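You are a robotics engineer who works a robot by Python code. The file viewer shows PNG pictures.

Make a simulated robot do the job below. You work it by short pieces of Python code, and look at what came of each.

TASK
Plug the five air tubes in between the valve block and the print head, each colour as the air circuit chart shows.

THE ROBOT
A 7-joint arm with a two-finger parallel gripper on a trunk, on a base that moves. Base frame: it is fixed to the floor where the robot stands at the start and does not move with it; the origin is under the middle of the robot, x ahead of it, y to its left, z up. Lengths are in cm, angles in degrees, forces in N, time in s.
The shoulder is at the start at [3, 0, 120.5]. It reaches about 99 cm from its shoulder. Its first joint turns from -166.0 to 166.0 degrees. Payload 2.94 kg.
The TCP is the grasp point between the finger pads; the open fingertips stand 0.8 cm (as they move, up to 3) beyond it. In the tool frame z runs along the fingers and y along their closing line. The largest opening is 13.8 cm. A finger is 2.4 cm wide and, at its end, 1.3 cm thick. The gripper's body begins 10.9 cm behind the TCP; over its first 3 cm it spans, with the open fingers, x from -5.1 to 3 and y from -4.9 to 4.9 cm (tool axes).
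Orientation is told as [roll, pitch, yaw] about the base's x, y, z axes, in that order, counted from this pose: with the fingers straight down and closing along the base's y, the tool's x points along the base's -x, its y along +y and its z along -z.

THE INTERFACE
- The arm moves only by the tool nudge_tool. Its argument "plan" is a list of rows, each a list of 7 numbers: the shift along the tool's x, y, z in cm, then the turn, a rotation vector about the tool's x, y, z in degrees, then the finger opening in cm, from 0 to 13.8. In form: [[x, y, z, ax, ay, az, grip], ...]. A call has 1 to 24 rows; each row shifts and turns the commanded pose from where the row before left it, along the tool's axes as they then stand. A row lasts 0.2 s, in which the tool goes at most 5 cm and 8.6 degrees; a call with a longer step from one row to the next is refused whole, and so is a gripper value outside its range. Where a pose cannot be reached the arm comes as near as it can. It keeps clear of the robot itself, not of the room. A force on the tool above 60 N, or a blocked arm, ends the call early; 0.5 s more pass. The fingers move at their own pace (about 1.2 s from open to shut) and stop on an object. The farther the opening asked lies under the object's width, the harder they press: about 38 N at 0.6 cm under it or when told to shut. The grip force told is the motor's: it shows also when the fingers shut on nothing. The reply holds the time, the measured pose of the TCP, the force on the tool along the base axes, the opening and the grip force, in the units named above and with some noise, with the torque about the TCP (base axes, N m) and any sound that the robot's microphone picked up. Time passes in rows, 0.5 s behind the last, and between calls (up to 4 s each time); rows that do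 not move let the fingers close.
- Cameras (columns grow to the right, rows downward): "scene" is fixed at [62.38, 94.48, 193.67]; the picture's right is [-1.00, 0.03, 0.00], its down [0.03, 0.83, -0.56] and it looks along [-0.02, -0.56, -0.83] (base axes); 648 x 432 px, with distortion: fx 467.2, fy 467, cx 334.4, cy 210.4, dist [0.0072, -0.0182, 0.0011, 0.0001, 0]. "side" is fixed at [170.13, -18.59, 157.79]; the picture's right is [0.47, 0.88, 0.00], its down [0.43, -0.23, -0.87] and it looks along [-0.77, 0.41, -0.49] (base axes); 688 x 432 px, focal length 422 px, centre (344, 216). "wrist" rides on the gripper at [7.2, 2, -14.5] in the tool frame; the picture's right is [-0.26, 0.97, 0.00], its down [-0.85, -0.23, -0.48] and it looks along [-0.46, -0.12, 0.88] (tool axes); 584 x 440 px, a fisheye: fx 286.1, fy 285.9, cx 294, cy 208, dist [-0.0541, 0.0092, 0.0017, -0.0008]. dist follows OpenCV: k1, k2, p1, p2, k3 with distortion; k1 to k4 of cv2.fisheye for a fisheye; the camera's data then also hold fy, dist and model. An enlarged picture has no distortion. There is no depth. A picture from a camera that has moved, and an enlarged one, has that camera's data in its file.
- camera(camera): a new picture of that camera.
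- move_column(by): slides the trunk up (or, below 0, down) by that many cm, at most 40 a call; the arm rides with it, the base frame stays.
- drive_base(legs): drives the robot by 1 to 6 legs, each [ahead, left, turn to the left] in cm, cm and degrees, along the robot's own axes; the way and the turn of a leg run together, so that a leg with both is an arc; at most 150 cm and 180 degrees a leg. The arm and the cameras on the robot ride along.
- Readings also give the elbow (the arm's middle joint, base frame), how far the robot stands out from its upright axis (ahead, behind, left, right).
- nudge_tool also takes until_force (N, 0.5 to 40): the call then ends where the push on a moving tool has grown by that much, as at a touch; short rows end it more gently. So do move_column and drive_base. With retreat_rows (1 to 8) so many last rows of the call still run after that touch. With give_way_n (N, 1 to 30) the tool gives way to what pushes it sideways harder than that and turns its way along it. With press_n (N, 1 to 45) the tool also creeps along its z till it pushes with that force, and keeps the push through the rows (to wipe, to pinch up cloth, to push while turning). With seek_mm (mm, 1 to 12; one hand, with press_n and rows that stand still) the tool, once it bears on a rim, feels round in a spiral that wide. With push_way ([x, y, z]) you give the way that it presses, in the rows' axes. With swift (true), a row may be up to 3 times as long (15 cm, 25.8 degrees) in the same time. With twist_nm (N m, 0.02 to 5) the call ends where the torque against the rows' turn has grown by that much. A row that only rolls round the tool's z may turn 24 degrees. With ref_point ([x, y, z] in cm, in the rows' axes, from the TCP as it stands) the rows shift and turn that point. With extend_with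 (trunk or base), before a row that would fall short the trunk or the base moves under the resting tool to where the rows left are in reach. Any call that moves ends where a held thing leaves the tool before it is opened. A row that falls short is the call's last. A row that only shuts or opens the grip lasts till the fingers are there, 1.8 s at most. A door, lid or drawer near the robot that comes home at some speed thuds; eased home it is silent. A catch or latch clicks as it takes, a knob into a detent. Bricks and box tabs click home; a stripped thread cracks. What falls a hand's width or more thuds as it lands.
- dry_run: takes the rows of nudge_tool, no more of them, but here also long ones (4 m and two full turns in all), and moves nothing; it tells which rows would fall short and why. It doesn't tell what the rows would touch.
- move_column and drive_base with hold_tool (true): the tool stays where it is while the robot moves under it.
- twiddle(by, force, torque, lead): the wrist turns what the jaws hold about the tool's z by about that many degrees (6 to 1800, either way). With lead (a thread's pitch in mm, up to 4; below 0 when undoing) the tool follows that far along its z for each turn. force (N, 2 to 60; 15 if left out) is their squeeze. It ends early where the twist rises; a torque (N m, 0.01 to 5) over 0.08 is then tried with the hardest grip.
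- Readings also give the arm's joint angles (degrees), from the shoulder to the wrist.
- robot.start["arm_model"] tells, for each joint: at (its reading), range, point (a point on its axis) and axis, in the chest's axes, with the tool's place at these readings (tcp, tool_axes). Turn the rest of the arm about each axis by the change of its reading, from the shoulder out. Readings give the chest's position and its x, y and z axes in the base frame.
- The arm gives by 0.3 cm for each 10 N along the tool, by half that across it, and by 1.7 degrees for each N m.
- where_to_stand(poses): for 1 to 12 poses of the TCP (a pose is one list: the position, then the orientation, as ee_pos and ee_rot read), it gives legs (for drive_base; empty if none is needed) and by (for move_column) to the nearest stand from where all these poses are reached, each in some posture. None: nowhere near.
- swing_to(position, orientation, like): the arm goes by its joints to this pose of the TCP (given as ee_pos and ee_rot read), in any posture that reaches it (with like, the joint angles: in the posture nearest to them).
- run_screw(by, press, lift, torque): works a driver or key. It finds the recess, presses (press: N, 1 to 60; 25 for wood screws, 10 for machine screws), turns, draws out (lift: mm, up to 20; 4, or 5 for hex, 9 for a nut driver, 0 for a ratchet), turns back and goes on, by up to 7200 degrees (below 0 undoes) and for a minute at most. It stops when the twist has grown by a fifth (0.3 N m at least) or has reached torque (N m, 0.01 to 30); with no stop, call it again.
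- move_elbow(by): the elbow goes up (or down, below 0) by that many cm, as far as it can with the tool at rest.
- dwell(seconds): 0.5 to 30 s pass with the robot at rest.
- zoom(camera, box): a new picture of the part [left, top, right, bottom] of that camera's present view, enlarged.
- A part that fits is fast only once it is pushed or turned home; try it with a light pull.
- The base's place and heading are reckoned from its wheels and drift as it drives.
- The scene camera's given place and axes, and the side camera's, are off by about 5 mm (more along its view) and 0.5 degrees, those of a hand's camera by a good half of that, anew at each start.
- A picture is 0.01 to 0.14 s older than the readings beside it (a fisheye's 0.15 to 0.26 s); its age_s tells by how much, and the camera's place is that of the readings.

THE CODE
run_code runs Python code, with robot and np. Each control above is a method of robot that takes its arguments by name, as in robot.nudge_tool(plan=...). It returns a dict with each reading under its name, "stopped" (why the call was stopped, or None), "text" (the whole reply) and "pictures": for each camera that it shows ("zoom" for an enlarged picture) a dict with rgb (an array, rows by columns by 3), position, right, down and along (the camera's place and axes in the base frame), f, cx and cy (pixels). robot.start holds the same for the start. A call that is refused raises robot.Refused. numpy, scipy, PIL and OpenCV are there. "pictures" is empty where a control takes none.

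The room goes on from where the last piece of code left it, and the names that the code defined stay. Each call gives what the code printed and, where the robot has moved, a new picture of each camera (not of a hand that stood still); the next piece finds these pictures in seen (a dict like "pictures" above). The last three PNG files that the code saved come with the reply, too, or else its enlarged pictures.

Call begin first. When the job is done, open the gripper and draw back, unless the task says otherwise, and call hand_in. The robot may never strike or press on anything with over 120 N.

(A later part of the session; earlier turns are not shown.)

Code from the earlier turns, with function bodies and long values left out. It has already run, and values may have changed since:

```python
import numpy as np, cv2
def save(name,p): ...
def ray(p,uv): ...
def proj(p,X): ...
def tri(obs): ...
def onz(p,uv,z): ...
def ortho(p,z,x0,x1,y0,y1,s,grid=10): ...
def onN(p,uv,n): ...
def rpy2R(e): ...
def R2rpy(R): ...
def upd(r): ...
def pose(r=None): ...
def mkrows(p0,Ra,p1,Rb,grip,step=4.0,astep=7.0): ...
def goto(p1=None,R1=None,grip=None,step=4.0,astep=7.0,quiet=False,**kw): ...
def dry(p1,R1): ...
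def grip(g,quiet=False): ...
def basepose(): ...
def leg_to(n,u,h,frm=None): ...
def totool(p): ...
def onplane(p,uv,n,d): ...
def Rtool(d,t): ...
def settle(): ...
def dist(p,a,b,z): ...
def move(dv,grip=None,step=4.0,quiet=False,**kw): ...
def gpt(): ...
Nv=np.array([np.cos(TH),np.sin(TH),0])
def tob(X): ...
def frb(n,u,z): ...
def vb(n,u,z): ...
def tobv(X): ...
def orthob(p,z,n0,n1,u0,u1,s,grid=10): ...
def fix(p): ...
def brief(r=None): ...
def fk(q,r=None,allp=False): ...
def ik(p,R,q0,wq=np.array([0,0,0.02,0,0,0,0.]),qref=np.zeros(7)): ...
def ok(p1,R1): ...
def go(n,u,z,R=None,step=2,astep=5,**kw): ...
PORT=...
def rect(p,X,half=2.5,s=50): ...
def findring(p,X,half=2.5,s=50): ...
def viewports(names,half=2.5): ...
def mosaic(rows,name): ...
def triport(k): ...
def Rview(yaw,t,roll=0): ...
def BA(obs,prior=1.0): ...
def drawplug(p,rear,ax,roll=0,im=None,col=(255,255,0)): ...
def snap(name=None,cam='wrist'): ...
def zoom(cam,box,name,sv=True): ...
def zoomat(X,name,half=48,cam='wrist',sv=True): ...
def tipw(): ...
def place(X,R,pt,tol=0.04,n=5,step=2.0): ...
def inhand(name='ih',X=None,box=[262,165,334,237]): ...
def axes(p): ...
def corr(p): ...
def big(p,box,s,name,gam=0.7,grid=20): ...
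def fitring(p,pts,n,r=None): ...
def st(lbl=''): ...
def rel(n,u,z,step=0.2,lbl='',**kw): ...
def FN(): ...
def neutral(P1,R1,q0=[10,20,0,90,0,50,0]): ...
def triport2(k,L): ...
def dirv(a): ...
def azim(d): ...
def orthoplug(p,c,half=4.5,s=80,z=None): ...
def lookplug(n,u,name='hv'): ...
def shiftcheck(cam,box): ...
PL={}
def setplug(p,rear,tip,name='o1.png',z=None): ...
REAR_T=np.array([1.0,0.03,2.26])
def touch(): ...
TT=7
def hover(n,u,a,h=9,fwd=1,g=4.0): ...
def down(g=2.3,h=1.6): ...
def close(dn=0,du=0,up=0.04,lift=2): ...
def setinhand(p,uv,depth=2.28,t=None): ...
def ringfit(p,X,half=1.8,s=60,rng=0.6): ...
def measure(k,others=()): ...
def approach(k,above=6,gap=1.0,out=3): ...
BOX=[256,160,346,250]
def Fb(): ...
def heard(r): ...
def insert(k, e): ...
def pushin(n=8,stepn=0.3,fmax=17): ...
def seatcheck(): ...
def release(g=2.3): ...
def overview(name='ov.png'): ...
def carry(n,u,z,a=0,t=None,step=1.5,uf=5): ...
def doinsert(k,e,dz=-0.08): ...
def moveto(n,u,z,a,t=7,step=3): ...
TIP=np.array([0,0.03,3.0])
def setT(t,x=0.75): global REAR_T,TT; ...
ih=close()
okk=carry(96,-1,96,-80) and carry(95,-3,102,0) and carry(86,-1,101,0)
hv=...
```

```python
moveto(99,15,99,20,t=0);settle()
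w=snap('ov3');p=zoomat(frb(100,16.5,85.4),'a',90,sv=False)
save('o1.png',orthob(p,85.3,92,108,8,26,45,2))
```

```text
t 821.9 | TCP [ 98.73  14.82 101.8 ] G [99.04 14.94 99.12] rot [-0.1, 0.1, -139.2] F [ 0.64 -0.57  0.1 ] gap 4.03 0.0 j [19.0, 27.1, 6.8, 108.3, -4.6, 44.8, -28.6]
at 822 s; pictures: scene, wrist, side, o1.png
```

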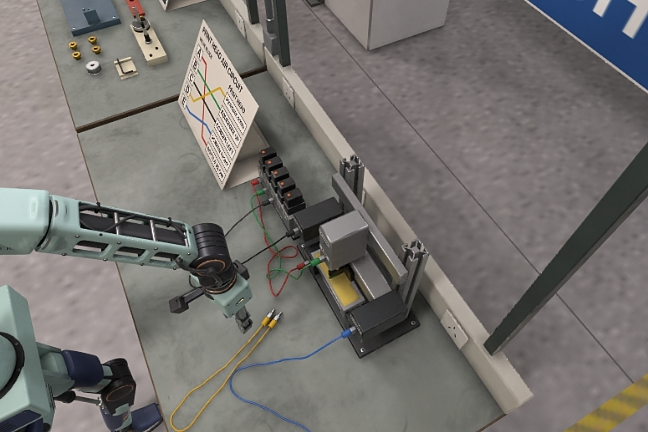

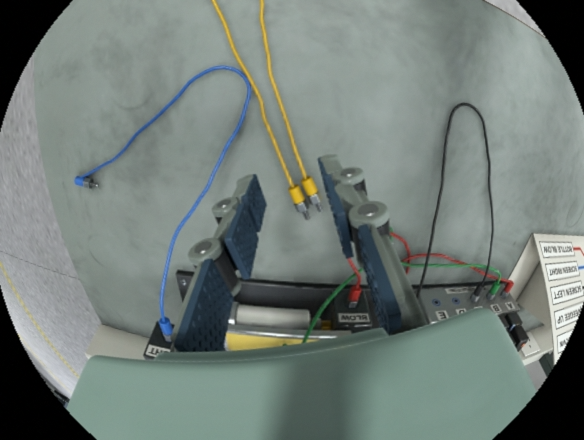

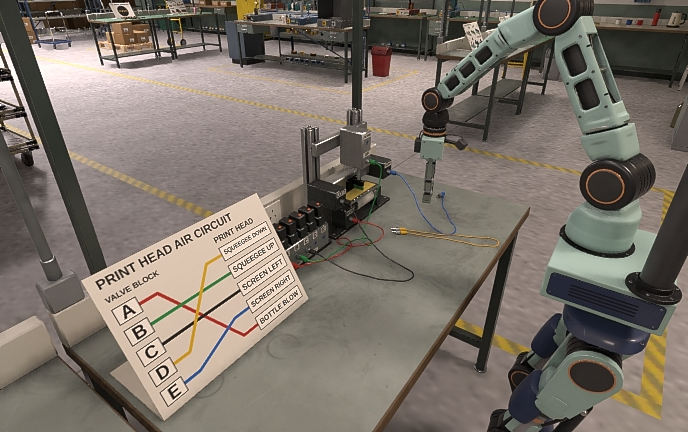

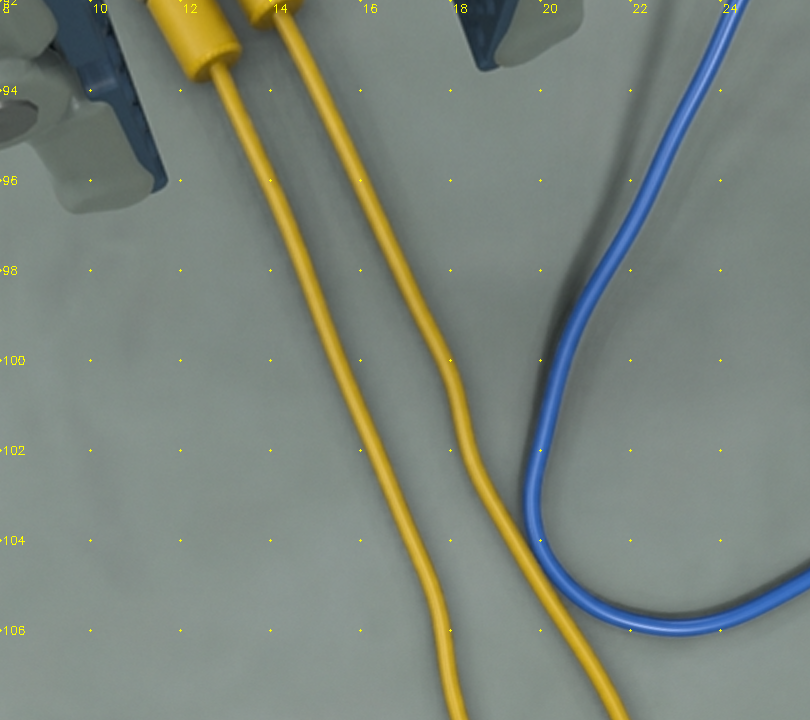

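```python
R1=Rtool(dirv(21),0)
C=frb(99.5,15.22,85.0)
goto(C+vb(0,0,6)-R1@TIP,R1,grip=1.2,step=2.5,quiet=True)
place(C+[0,0,1.8],R1,TIP,tol=0.1,n=3,step=1.5)
rel(0,0,-2.6,step=0.15,until_force=2.5,lbl='touch');settle();print(tob(pose()[0]+pose()[1]@TIP))
zoom('wrist',[240,130,350,240],'a')
grip(0,quiet=True);settle();st('closed')
rel(0,0,1.2,step=0.3);settle()
r=rel(3,-8,0,step=0.5,until_force=3);settle()
zoom('side',[375,205,505,290],'b')
```

```text
placed [99.52 15.27 86.75] err [ 0.02  0.05 -0.05] ang [ 0.17 -0.15  0.1 ] F [ 0.1  -0.05 -0.25] j [18.2, 40.6, 4.9, 110.6, -6.9, 29.3, -28.3]
touch tip [95.82 13.83 85.22] F [-1.31 -0.35  0.2 ] M [-0.05  0.02  0.01] gap 1.19 0.0 rot [-0.1, 0.1, -138.0]
    ["stopped in row 16: the force on the tool changed by as much as was asked; the commanded pose now lies on the row's line, as far along as the tool got"]
[99.55 15.25 85.02]
closed tip [95.84 13.83 84.99] F [0.01 0.23 1.95] M [-0.02 -0.   -0.02] gap 0.26 37.8 rot [-0.1, 0.2, -138.0]
 tip [95.84 13.79 86.1 ] F [-1.31 -0.35  0.5 ] M [-0.02  0.02 -0.01] gap 0.26 37.9 rot [0.0, 0.1, -138.0]
 tip [98.83  6.09 86.19] F [ 0.34  0.62 -1.  ] M [ 0.02  0.02 -0.01] gap 0.26 37.7 rot [-0.1, 0.1, -138.0]
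at 838 s; pictures: scene, wrist, side, a.png, b.png
```

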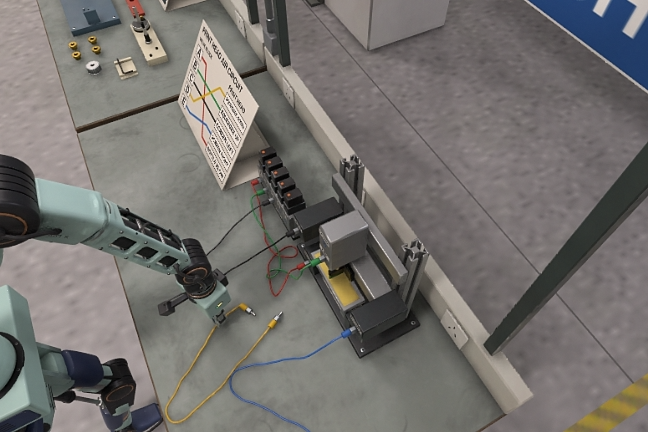

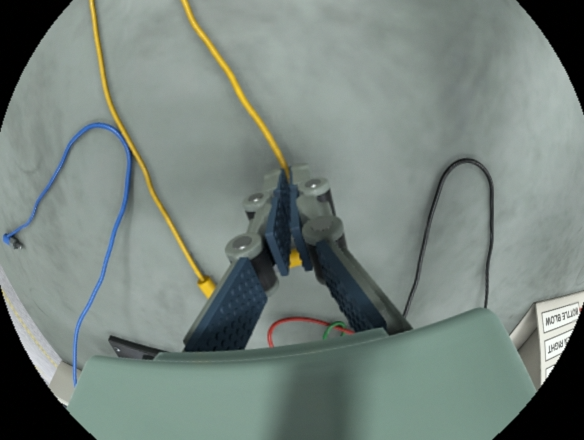

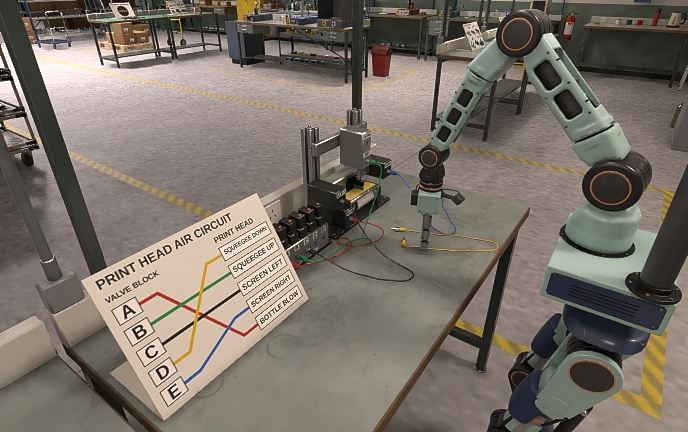

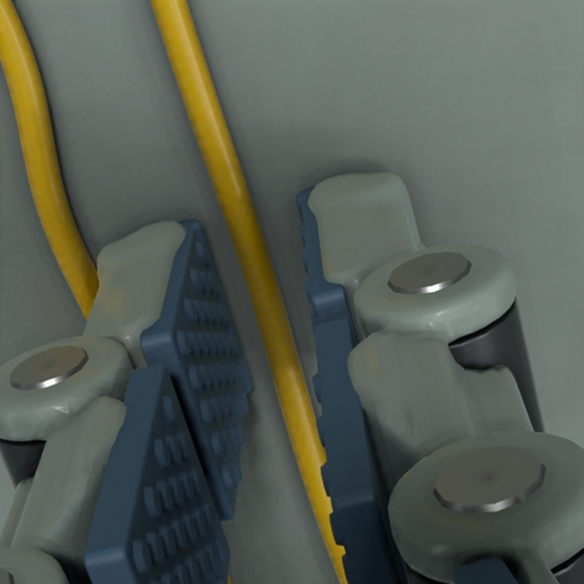

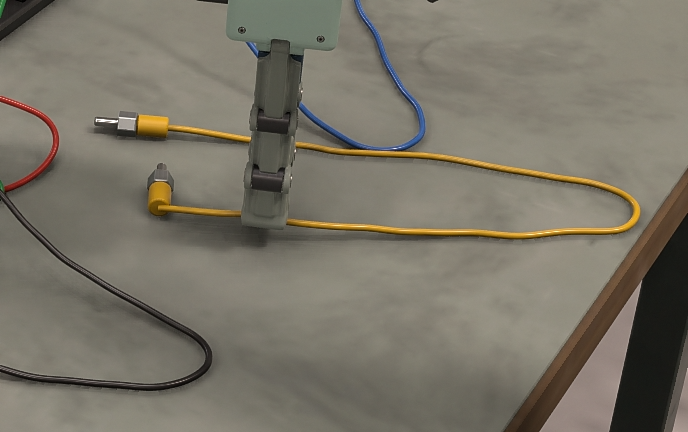

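```python
r=rel(4,-1,0,step=0.4,until_force=3);rel(0,0,-0.9,step=0.3,until_force=3);grip(2.5,quiet=True);rel(0,0,7,step=2)
grip(4,quiet=True)
hv=hover(99.5,5.5,-20)
```

```text
tip [103.01   4.78  86.37] F [0.4  0.49 0.8 ] M [0.01 0.03 0.  ] gap 0.26 37.8 rot [-0.1, 0.1, -138.0]
 tip [102.81   4.9   85.42] F [0.04 0.09 0.4 ] M [-0.02  0.01  0.  ] gap 0.26 38.0 rot [-0.1, 0.1, -138.0]
 tip [102.81   4.84  92.25] F [-0.45  0.49  1.2 ] M [0.   0.01 0.  ] gap 2.43 0.0 rot [-0.1, 0.1, -138.0]
t 846.2 | TCP [98.4   5.97 97.72] G [98.4   5.96 95.02] rot [0.1, -6.8, -179.2] F [-0.36  0.46  0.  ] gap 3.96 0.0 j [-5.0, 27.3, -7.3, 117.5, 2.4, 29.0, 17.8]
at 847 s; pictures: scene, wrist, side, hv.png
```

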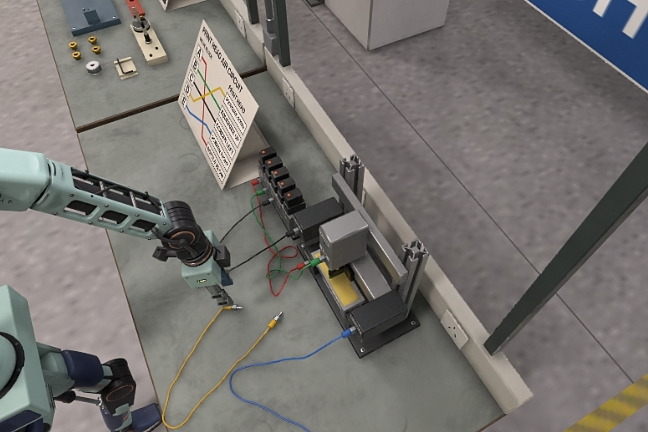

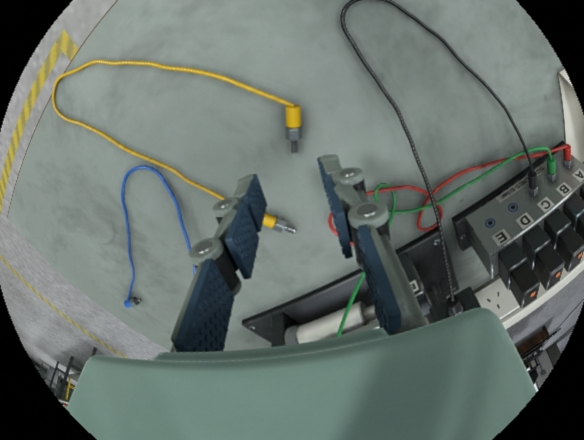

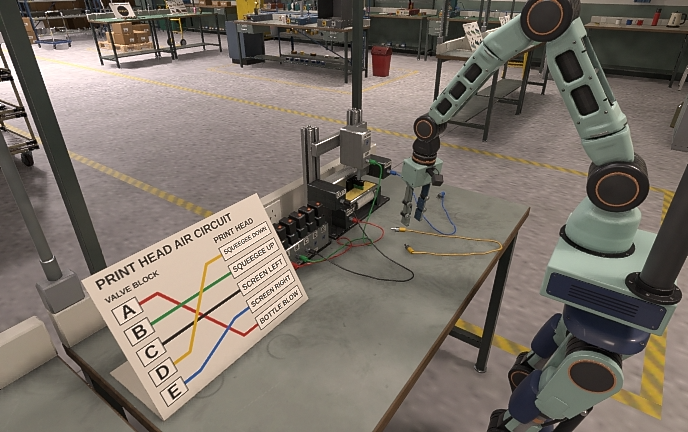

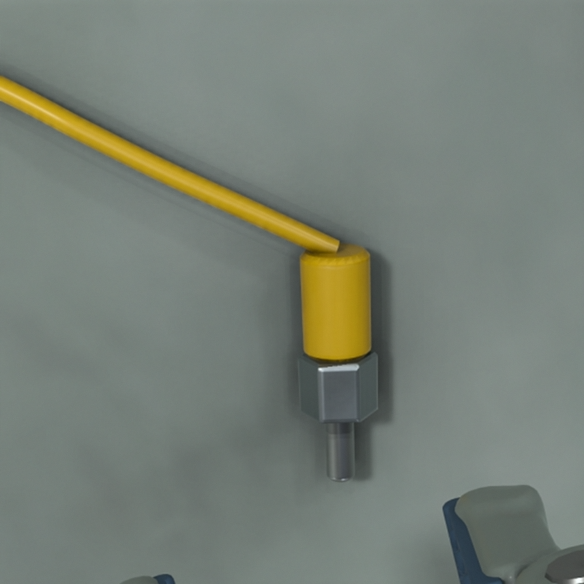

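```python
setT(7,1.05)
setplug(hv,(335,254),(341,476),name=None)
down();td=touch()
ih=close()
```

```text
rear [100.18   4.08  85.82] az -33.61684425540054 len 4.609920490611022
placed [100.18   4.13  87.41] err [ 0.    0.05 -0.01] ang [-0.03  0.14 -0.07] F [ 0.41 -0.36  0.17] j [-10.7, 37.7, -10.4, 118.9, 6.6, 18.3, 31.4]
touch tip [96.    6.84 85.84] F [ 0.71 -0.38 -0.2 ] M [ 0.02 -0.01  0.03] gap 2.25 0.0 rot [0.1, -7.1, 167.2]
    ["stopped in row 14: the force on the tool changed by as much as was asked; the commanded pose now lies on the row's line, as far along as the tool got"]
rear pt at [100.21   4.02  85.78] plug [100.18   4.08  85.82]
in tool [ 1.04 -0.04  2.16] [-0.99  0.    0.12]
rise tip [96.    6.85 85.84] F [-0.02  1.08  0.  ] M [-0.02  0.02 -0.02] gap 2.25 0.0 rot [0.1, -7.1, 167.2]
closed tip [96.    6.85 85.83] F [-0.24  0.18  0.19] M [-0.03  0.   -0.03] gap 1.6 38.0 rot [0.1, -7.1, 167.2]
lifted tip [96.16  6.87 87.95] F [-0.56  0.21 -0.2 ] M [-0.01 -0.02 -0.02] gap 1.6 37.9 rot [0.1, -7.1, 167.2]
{'tip': array([-3.58,  0.03,  2.79]), 't': 7.10013331769399, 'R': array([[-0.73,  0.63,  0.27],
       [ 0.6 ,  0.77, -0.21],
       [-0.34,  0.  , -0.94]])}
at 857 s; pictures: scene, wrist, side, td.png, ih0.png, ih.png
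```

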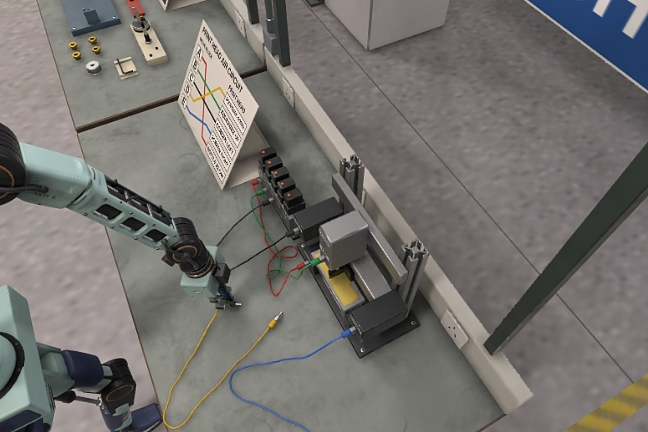

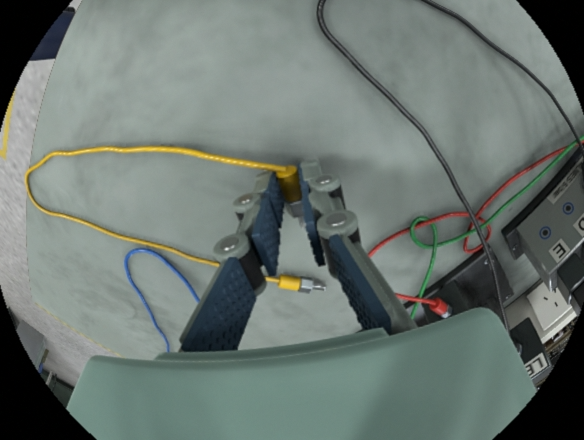

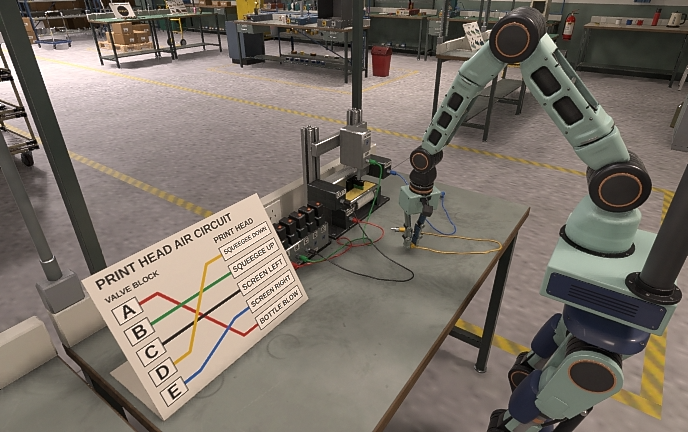

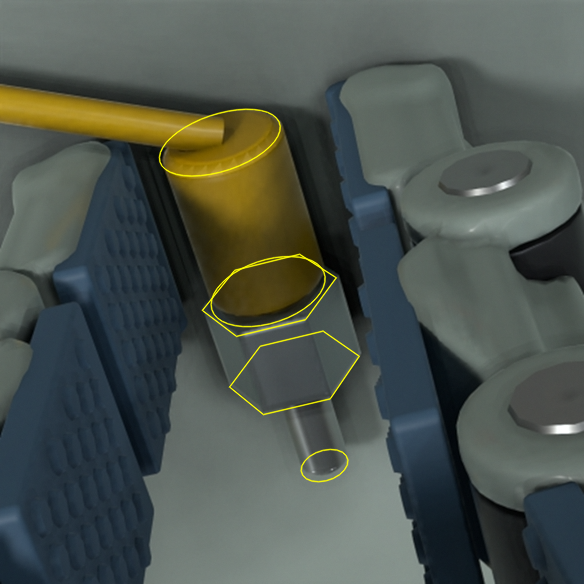

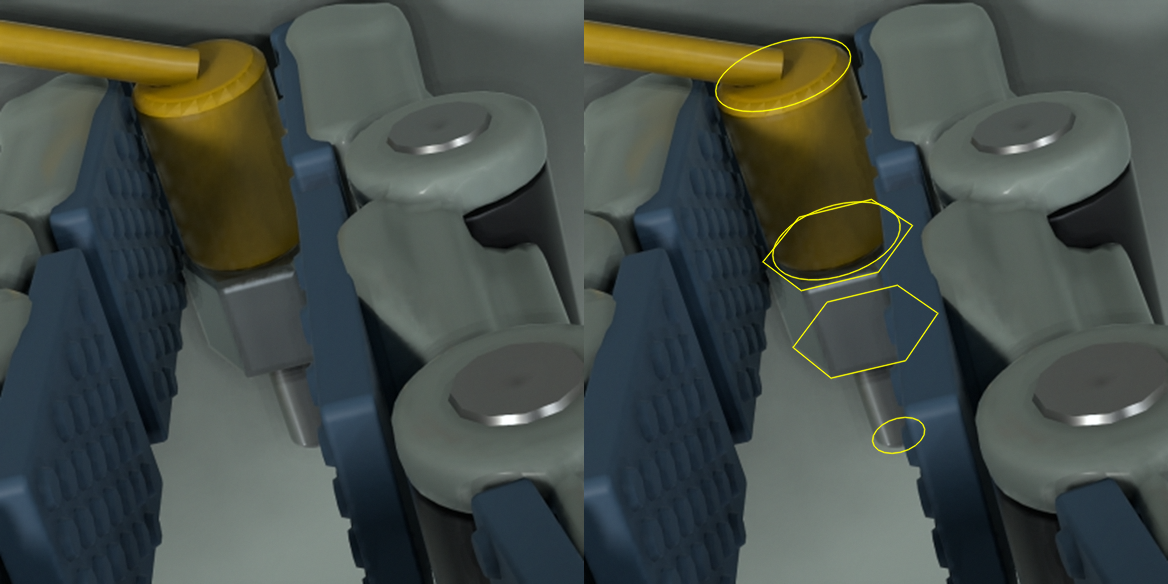

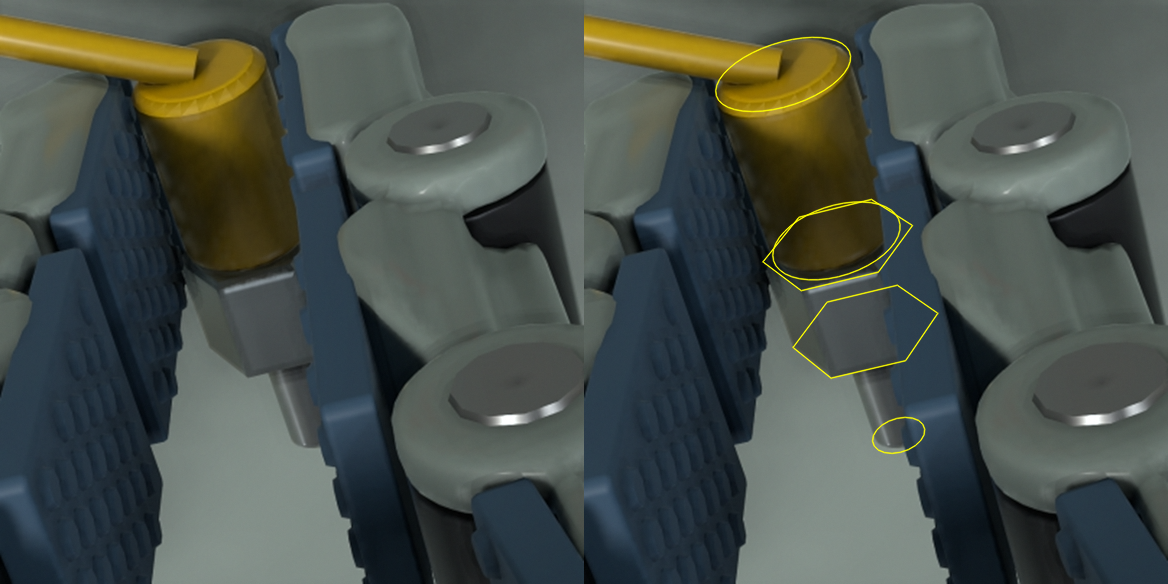

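```python
p,R=pose();rear=p+R@REAR_T
R1=Rtool(dirv(25),7)
goto(rear-R1@REAR_T+vb(-2,0,-0.8),R1,step=1,astep=4,quiet=True)
rel(0,0,-2,step=0.15,until_force=2.5,lbl='down');settle()
grip(2.3,quiet=True);settle()
d=dirv(25);p,R=pose();PL['d']=d;PL['rear']=p+R@REAR_T
rel(0,0,1.0,step=0.3);
setT(7,0.7)
rel(*tobv(-0.4*d))
td=touch()
ih=close()
```

```text
down tip [93.92  2.2  85.77] F [-0.13 -0.91  0.4 ] M [ 0.03 -0.    0.01] gap 1.6 37.7 rot [-0.2, -6.8, -134.3]
    ["stopped in row 11: the force on the tool changed by as much as was asked; the commanded pose now lies on the row's line, as far along as the tool got"]
 tip [93.93  2.13 86.72] F [-0.46 -0.36  1.  ] M [ 0.02 -0.01 -0.03] gap 2.34 0.3 rot [-0.2, -6.8, -134.3]
 tip [94.41  2.23 86.74] F [1.   0.37 0.1 ] M [0.   0.01 0.01] gap 2.34 0.0 rot [-0.2, -6.8, -134.3]
touch tip [94.4   2.17 85.68] F [-1.23  0.15  0.4 ] M [-0.   -0.03 -0.01] gap 2.32 0.1 rot [-0.2, -6.8, -134.3]
    ["stopped in row 9: the force on the tool changed by as much as was asked; the commanded pose now lies on the row's line, as far along as the tool got"]
rear pt at [98.31  3.97 85.71] plug [98.16  4.14 85.81]
in tool [ 0.63 -0.09  2.24] [-0.99  0.    0.12]
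rise tip [94.39  2.17 85.69] F [0.22 0.02 0.8 ] M [0.01 0.03 0.  ] gap 2.37 0.1 rot [-0.2, -6.8, -134.3]
closed tip [94.39  2.17 85.68] F [ 0.08 -0.03  0.39] M [-0.02  0.01  0.01] gap 1.37 37.7 rot [-0.2, -6.8, -134.3]
lifted tip [94.05  2.17 87.65] F [-0.35  0.77 -0.9 ] M [ 0.04 -0.01  0.01] gap 1.37 38.2 rot [-0.2, -6.8, -134.3]
{'tip': array([-3.94,  0.03,  2.8 ]), 't': 6.799265736772025, 'R': array([[-0.73,  0.63,  0.27],
       [ 0.6 ,  0.77, -0.21],
       [-0.34,  0.  , -0.94]])}
at 873 s; pictures: scene, wrist, side, td.png, ih0.png, ih.png
```

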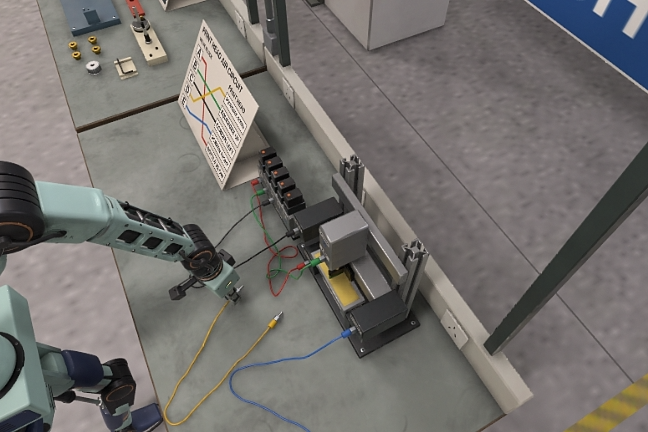

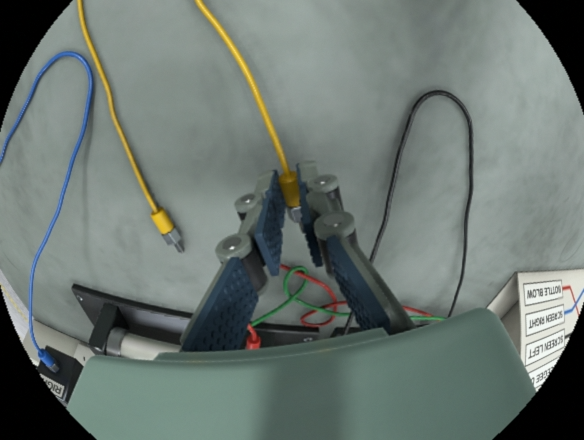

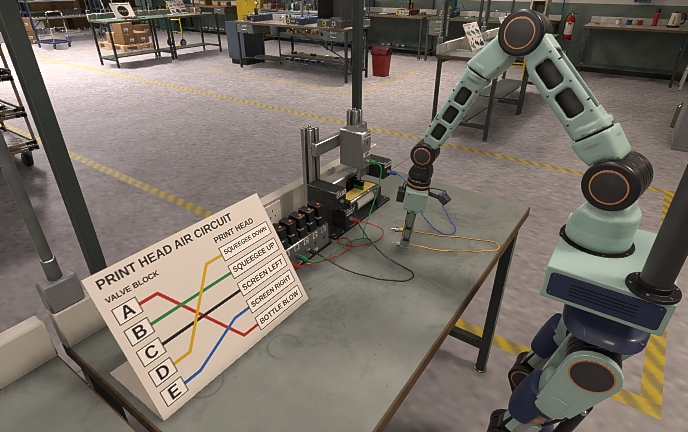

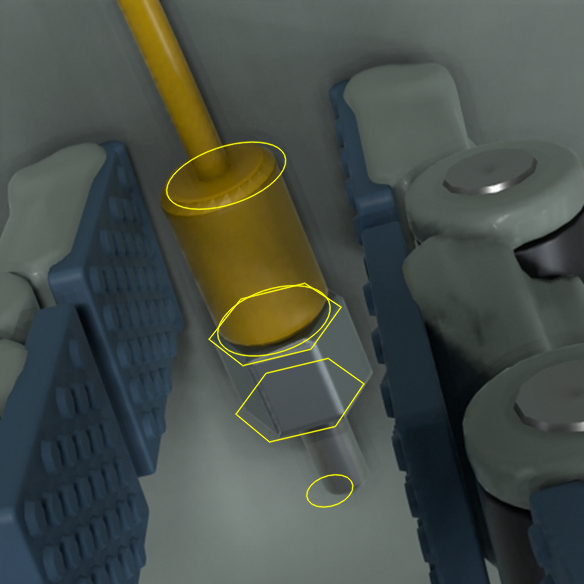

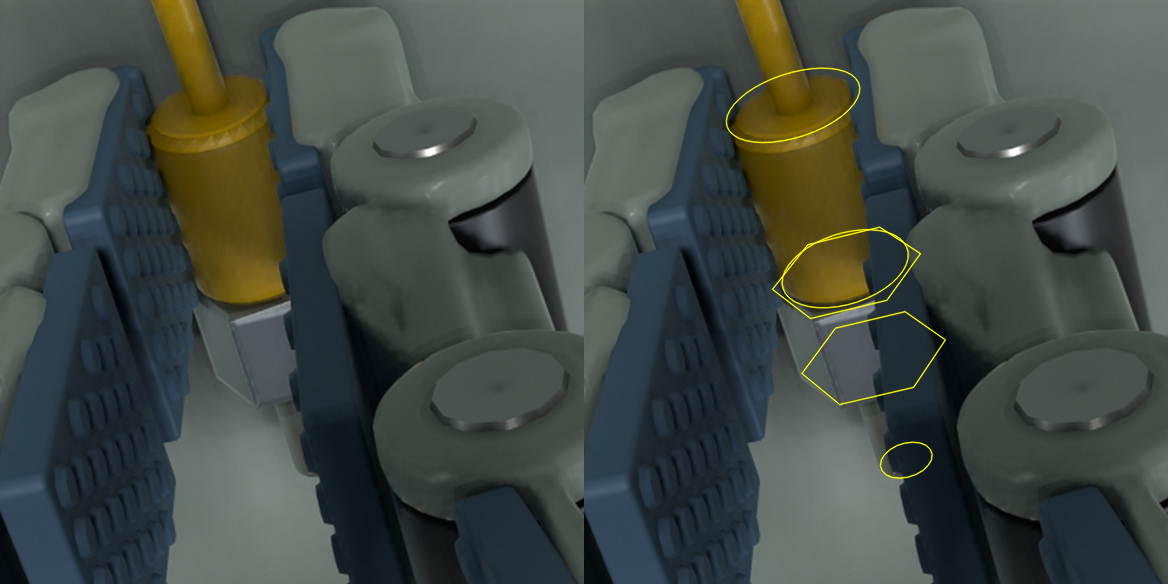

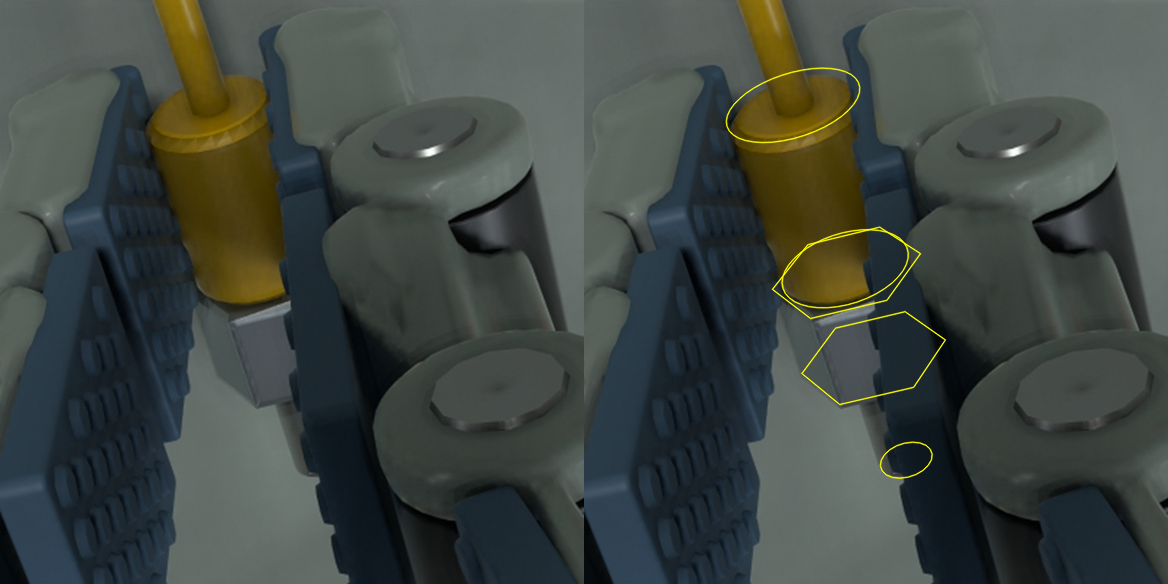

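```python
setinhand(ih,(208,107))
okk=carry(100,2,95,25) and carry(98,-13,96,10) and carry(87,-13.1,96,0)
if okk and approach('D',above=6,out=2):
    m=measure('D',('E',));inhand('ih',PORT['D'],BOX)
    zoomat(PORT['D']+3*Nv,'sd',30,'side')
```

```text
rear [0.69 0.02 2.21] tip [-3.95  0.01  2.77]
t 877.0 | TCP [99.95  2.03 97.82] G [99.96  2.04 95.12] rot [-0.2, -6.9, -133.9] F [0.11 0.28 0.3 ] gap 1.37 37.8 j [12.4, 26.1, 15.5, 120.2, -9.1, 28.3, -15.2]
t 883.5 | TCP [ 98.17 -12.99  98.77] G [ 98.19 -12.98  96.07] rot [-0.1, -6.5, -148.8] F [ 0.46  1.21 -0.1 ] gap 1.37 38.1 j [-14.0, 30.2, 8.2, 109.6, -9.6, 34.4, 19.4]
t 888.4 | TCP [ 86.87 -13.15  98.68] G [ 86.88 -13.15  95.98] rot [0.1, -6.8, -159.1] F [-0.09  0.04  0.3 ] gap 1.37 37.7 j [-13.6, 43.4, 5.1, 84.7, -7.5, 45.6, 23.3]
placed [ 77.98 -13.05  89.77] err [-0.1   0.08  0.17] ang [ 0.2  -0.2  -0.12] F [-0.23  0.23 -0.28] j [-13.5, 56.2, 4.1, 71.9, -7.9, 46.0, 22.0]
D ring off [ 0.   -0.   -0.02] score 7.4 -> need [-0.9  -0.03 -0.2 ]
E ring off [ 0.   -0.44 -0.01] score 0.4 -> need [-0.9  -0.46 -0.19]
at 895 s; pictures: scene, wrist, side, ring.png, ih.png, sd.png
```

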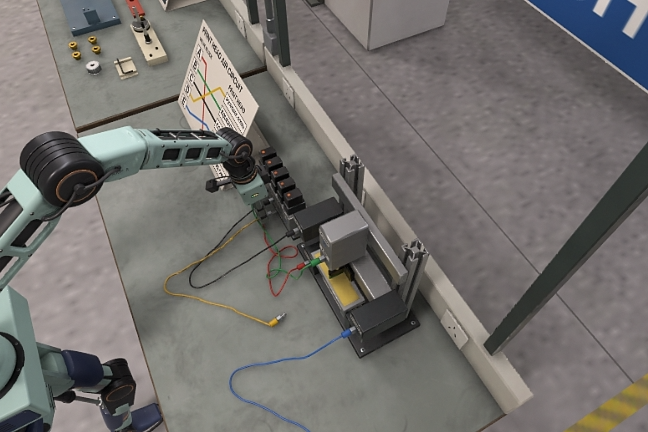

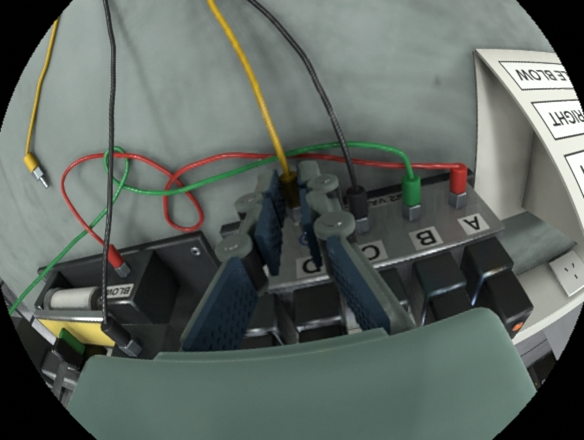

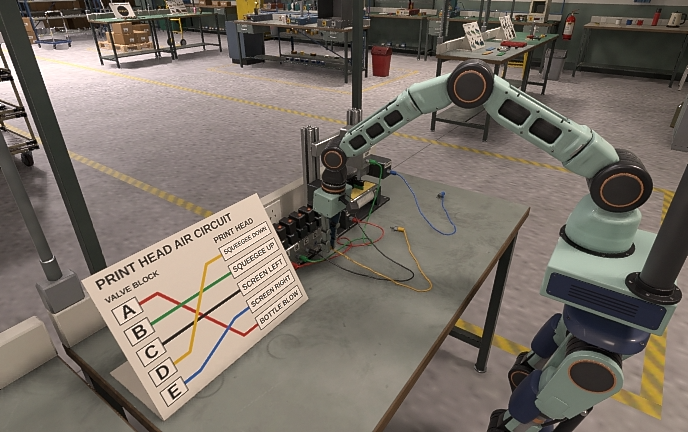

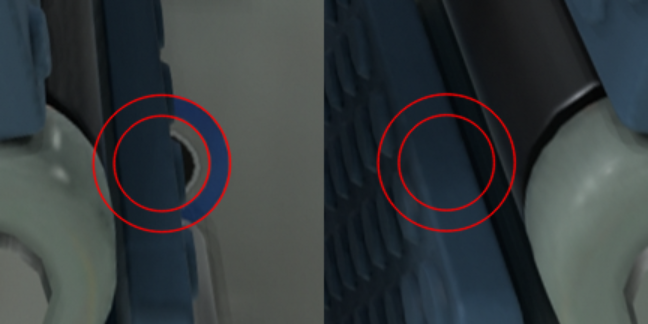

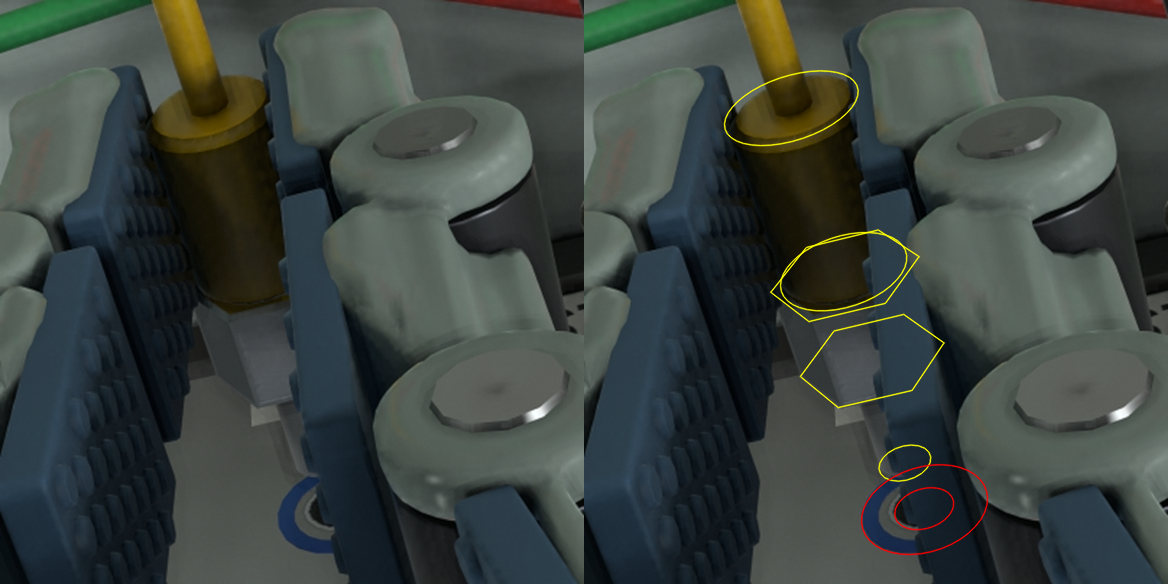

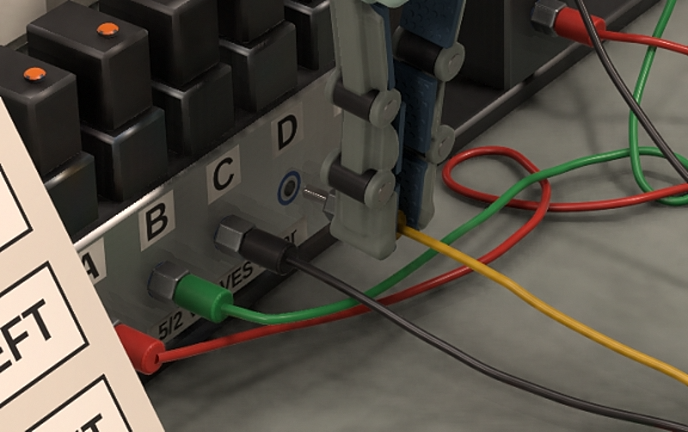

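```python
if doinsert('D',m[0][0],dz=-0.04):
    release(2.1);rel(3,0,7,step=1.5,until_force=5);rel(14,14,4,step=2,until_force=5);settle();zoomat(PORT['D']+3*Nv,'sd',26,'side');overview()
```

```text
line tip [ 77.57 -13.22  89.45] F [ 0.1  -0.57  0.9 ] M [-0.01  0.03 -0.04] gap 1.37 38.2 rot [-0.2, -6.6, -159.2]
   tip [ 77.57 -13.22  89.44] F [ 0.05 -0.06  0.1 ] M [-0.01  0.03  0.  ] gap 1.37 38.3 rot [-0.2, -6.6, -159.2]
enter tip [ 76.7  -13.09  89.55] F [1.93 1.4  2.5 ] M [ 0.03  0.04 -0.03] gap 1.37 37.6 rot [-0.5, -6.7, -159.1]
   tip [ 76.7  -13.09  89.54] F [2.07 1.14 2.07] M [ 0.04  0.03 -0.06] gap 1.37 37.7 rot [-0.5, -6.7, -159.1]
depth 0.42
push tip [ 76.41 -13.06  89.6 ] F [1.96 1.5  0.4 ] M [ 0.01 -0.07 -0.05] gap 1.37 37.7 rot [-0.5, -6.4, -159.3]
     tip [ 76.41 -13.06  89.6 ] F [2.87 1.14 0.95] M [ 0.03 -0.07 -0.09] gap 1.37 38.5 rot [-0.5, -6.4, -159.3]
push tip [ 76.25 -13.16  89.63] F [ 5.11 -0.35  1.8 ] M [-0.01 -0.06 -0.02] gap 1.37 37.6 rot [-0.4, -6.3, -159.1]
     tip [ 76.25 -13.16  89.63] F [4.56 0.06 1.46] M [-0.03 -0.04  0.  ] gap 1.37 37.9 rot [-0.4, -6.3, -159.1]
push tip [ 76.02 -13.08  89.57] F [7.93 1.15 0.3 ] M [ 0.02 -0.22 -0.06] gap 1.37 37.5 rot [-0.5, -5.9, -159.1]
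     tip [ 76.02 -13.08  89.57] F [8.23 0.69 0.21] M [ 0.02 -0.17 -0.02] gap 1.37 37.3 rot [-0.5, -5.9, -159.1]
push tip [ 76.15 -13.24  89.43] F [ 9.62 -0.03  1.1 ] M [ 0.01 -0.23  0.  ] gap 1.37 37.8 rot [-0.4, -5.7, -159.0]
     tip [ 76.15 -13.23  89.42] F [10.61 -0.36  0.46] M [-0.   -0.22  0.03] gap 1.37 37.8 rot [-0.4, -5.6, -159.1]
push tip [ 75.59 -13.11  89.52] F [ 8.99 -0.01 -0.1 ] M [ 0.   -0.19 -0.03] gap 1.37 37.6 rot [-0.4, -5.9, -159.2]
    ['heard: snap']
     tip [ 75.58 -13.11  89.52] F [9.38 0.31 0.55] M [ 0.01 -0.2  -0.01] gap 1.37 38.4 rot [-0.4, -5.9, -159.1]
snap True depth 1.54
bottom tip [ 75.58 -13.12  89.51] F [14.63  0.19  1.7 ] M [ 0.03 -0.23 -0.02] gap 1.37 37.7 rot [-0.5, -5.6, -159.1]
     tip [ 75.58 -13.12  89.51] F [14.83  0.86  1.95] M [ 0.   -0.18 -0.06] gap 1.37 37.6 rot [-0.5, -5.6, -159.1]
pull tip [ 75.58 -13.11  89.52] F [ 3.96  0.84 -1.2 ] M [ 0.03 -0.13 -0.03] gap 1.37 37.8 rot [-0.4, -6.1, -159.2]
     tip [ 75.58 -13.11  89.52] F [ 4.19  0.29 -0.73] M [ 0.02 -0.09 -0.01] gap 1.37 38.2 rot [-0.4, -6.1, -159.2]
pull tip [ 75.58 -13.11  89.53] F [-5.78 -1.97 -5.  ] M [-0.1  -0.04  0.07] gap 1.37 37.9 rot [-0.3, -6.6, -159.1]
     tip [ 75.58 -13.12  89.53] F [-5.67 -2.1  -5.32] M [-0.06 -0.05  0.09] gap 1.37 37.8 rot [-0.2, -6.6, -159.0]
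held: True moved -0.0
unload tip [ 75.58 -13.12  89.52] F [-0.57 -0.1  -2.2 ] M [ 0.03 -0.09 -0.02] gap 1.37 37.7 rot [-0.3, -6.4, -159.1]
open tip [ 75.55 -13.12  89.55] F [ 0.23 -0.26 -0.06] M [ 0.    0.01 -0.02] gap 2.1 0.0 rot [-0.3, -6.4, -159.1]
up tip [ 76.2  -13.06  93.05] F [ 0.35 -0.77 -0.1 ] M [-0.01  0.04  0.01] gap 2.1 0.0 rot [-0.3, -6.4, -159.1]
 tip [ 79.38 -13.08 100.07] F [0.59 0.42 0.3 ] M [0.   0.01 0.01] gap 2.1 0.1 rot [-0.3, -6.5, -159.1]
 tip [ 93.24   1.04 104.13] F [ 0.36 -0.46  0.3 ] M [ 0.02 -0.02  0.05] gap 2.1 0.1 rot [-0.2, -6.6, -159.3]
at 929 s; pictures: scene, wrist, side, sd.png, ov.png
```

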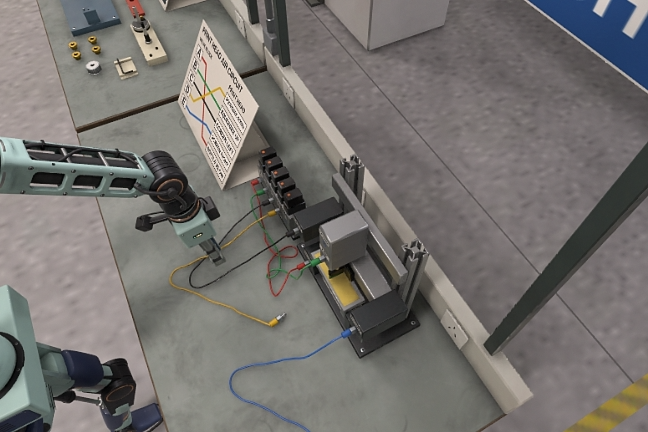

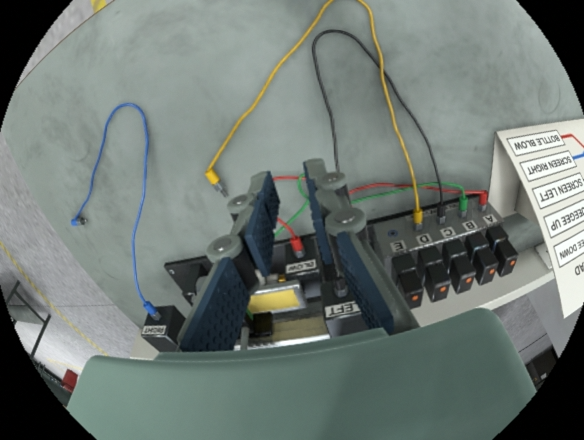

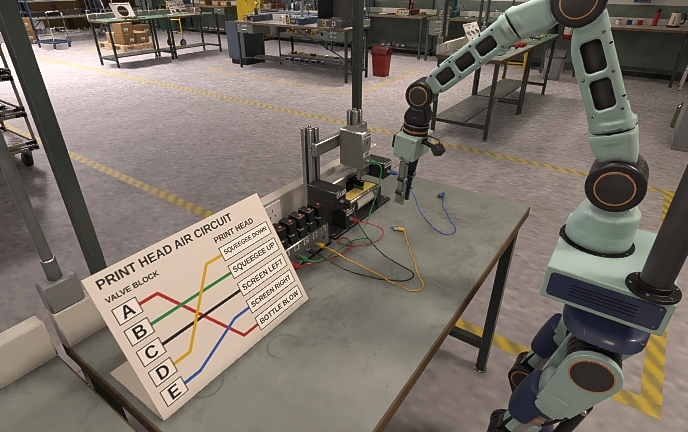

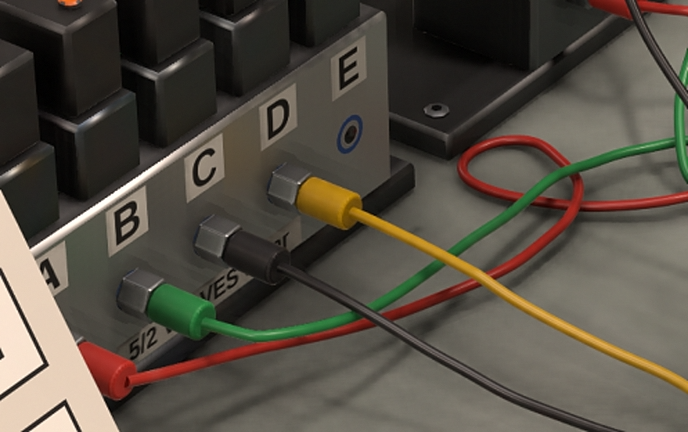

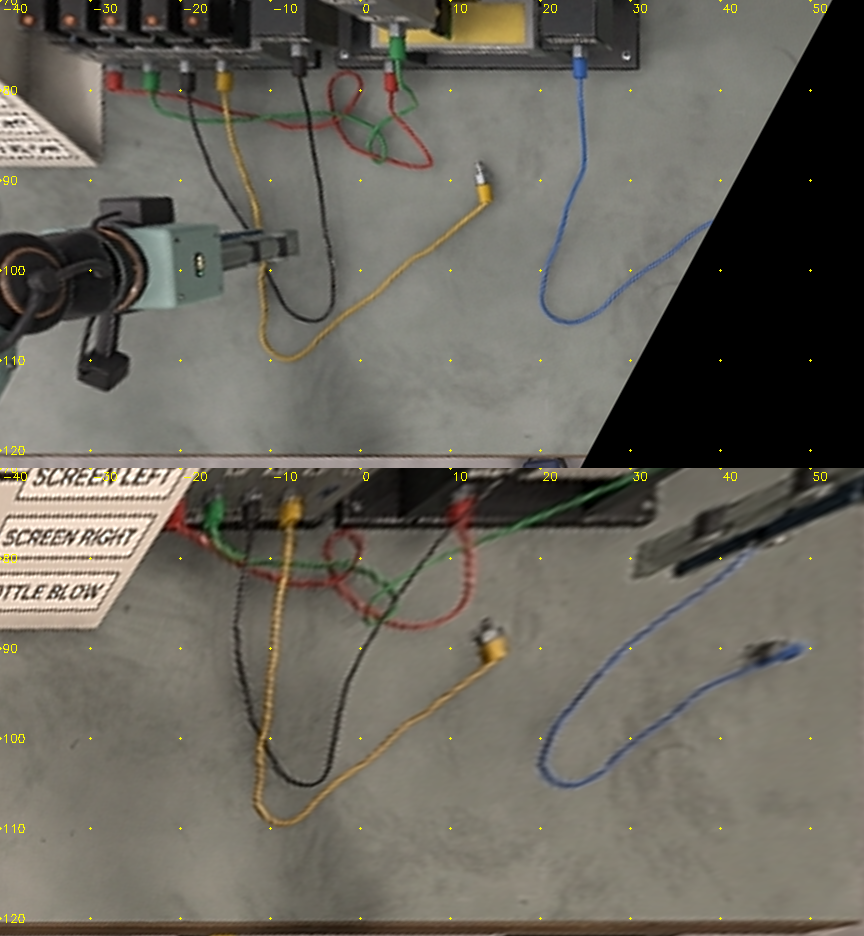

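```python
setT(7,0.8);grip(4,quiet=True)
hv=hover(91.3,13.8,12,fwd=0)
```

```text
t 931.6 | TCP [91.25 13.86 97.53] G [91.26 13.86 94.83] rot [0.2, -6.8, -146.9] F [ 0.16 -0.7  -0.1 ] gap 3.99 0.0 j [19.0, 36.8, 8.9, 100.2, -4.1, 37.2, -20.1]
at 932 s; pictures: scene, wrist, side, hv.png
```

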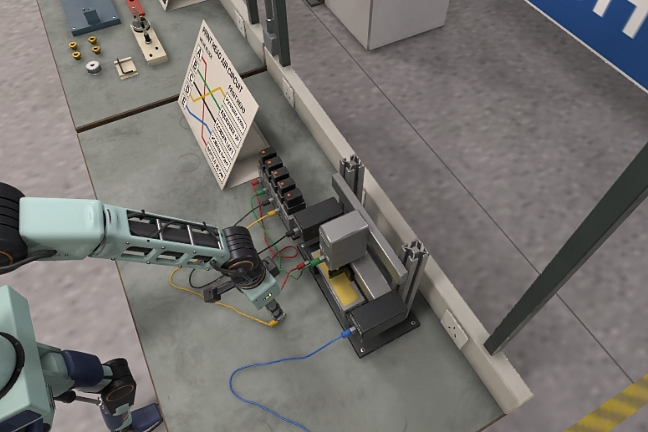

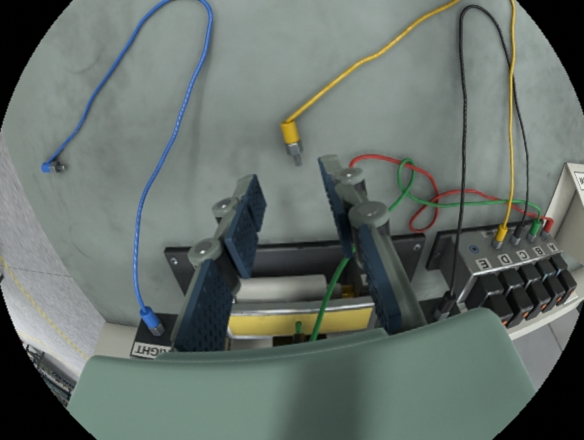

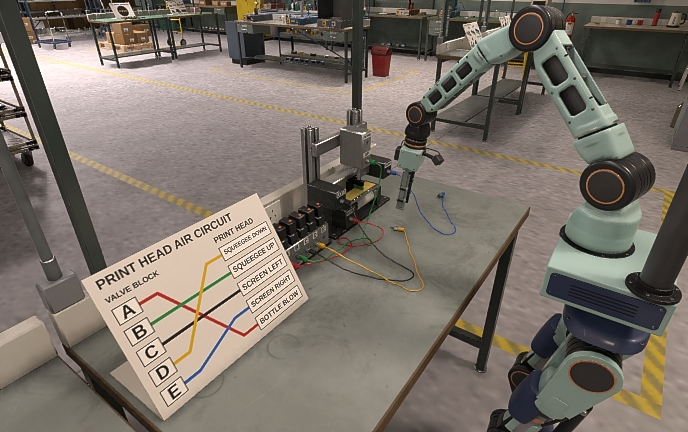

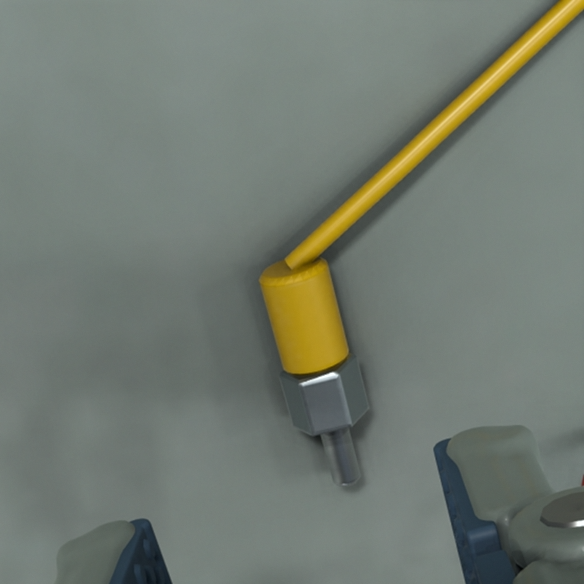

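```python
setplug(hv,(293,271),(348,479),name=None)
down();td=touch()
ih=close()
```

```text
rear [92.28 13.83 85.82] az 11.02054637865158 len 4.562108712680315
placed [92.33 13.78 87.47] err [ 0.05 -0.05  0.05] ang [ 0.12 -0.08 -0.23] F [-0.22 -0.18 -0.12] j [17.4, 44.7, 7.0, 101.7, -5.0, 27.5, -18.1]
touch tip [87.66 12.8  85.84] F [-0.43  0.27  1.  ] M [ 0.02 -0.02  0.  ] gap 2.34 0.0 rot [-0.1, -6.9, -148.3]
    ["stopped in row 14: the force on the tool changed by as much as was asked; the commanded pose now lies on the row's line, as far along as the tool got"]
rear pt at [92.36 13.66 85.79] plug [92.28 13.83 85.82]
in tool [ 0.76 -0.04  2.18] [-0.99  0.    0.12]
rise tip [87.67 12.78 85.84] F [ 0.3  -0.33  0.8 ] M [ 0.02  0.02 -0.02] gap 2.34 0.0 rot [-0.1, -6.9, -148.3]
closed tip [87.65 12.77 85.85] F [-0.05 -0.3   0.02] M [ 0.02 -0.03  0.01] gap 1.34 37.8 rot [0.1, -7.1, -148.3]
lifted tip [87.82 13.   87.66] F [0.57 0.64 0.7 ] M [ 0.04 -0.01  0.02] gap 1.34 38.0 rot [0.1, -7.1, -148.4]
{'tip': array([-3.83,  0.03,  2.82]), 't': 7.100371272251025, 'R': array([[-0.73,  0.63,  0.27],
       [ 0.6 ,  0.77, -0.21],
       [-0.34,  0.  , -0.94]])}
at 942 s; pictures: scene, wrist, side, td.png, ih0.png, ih.png
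```

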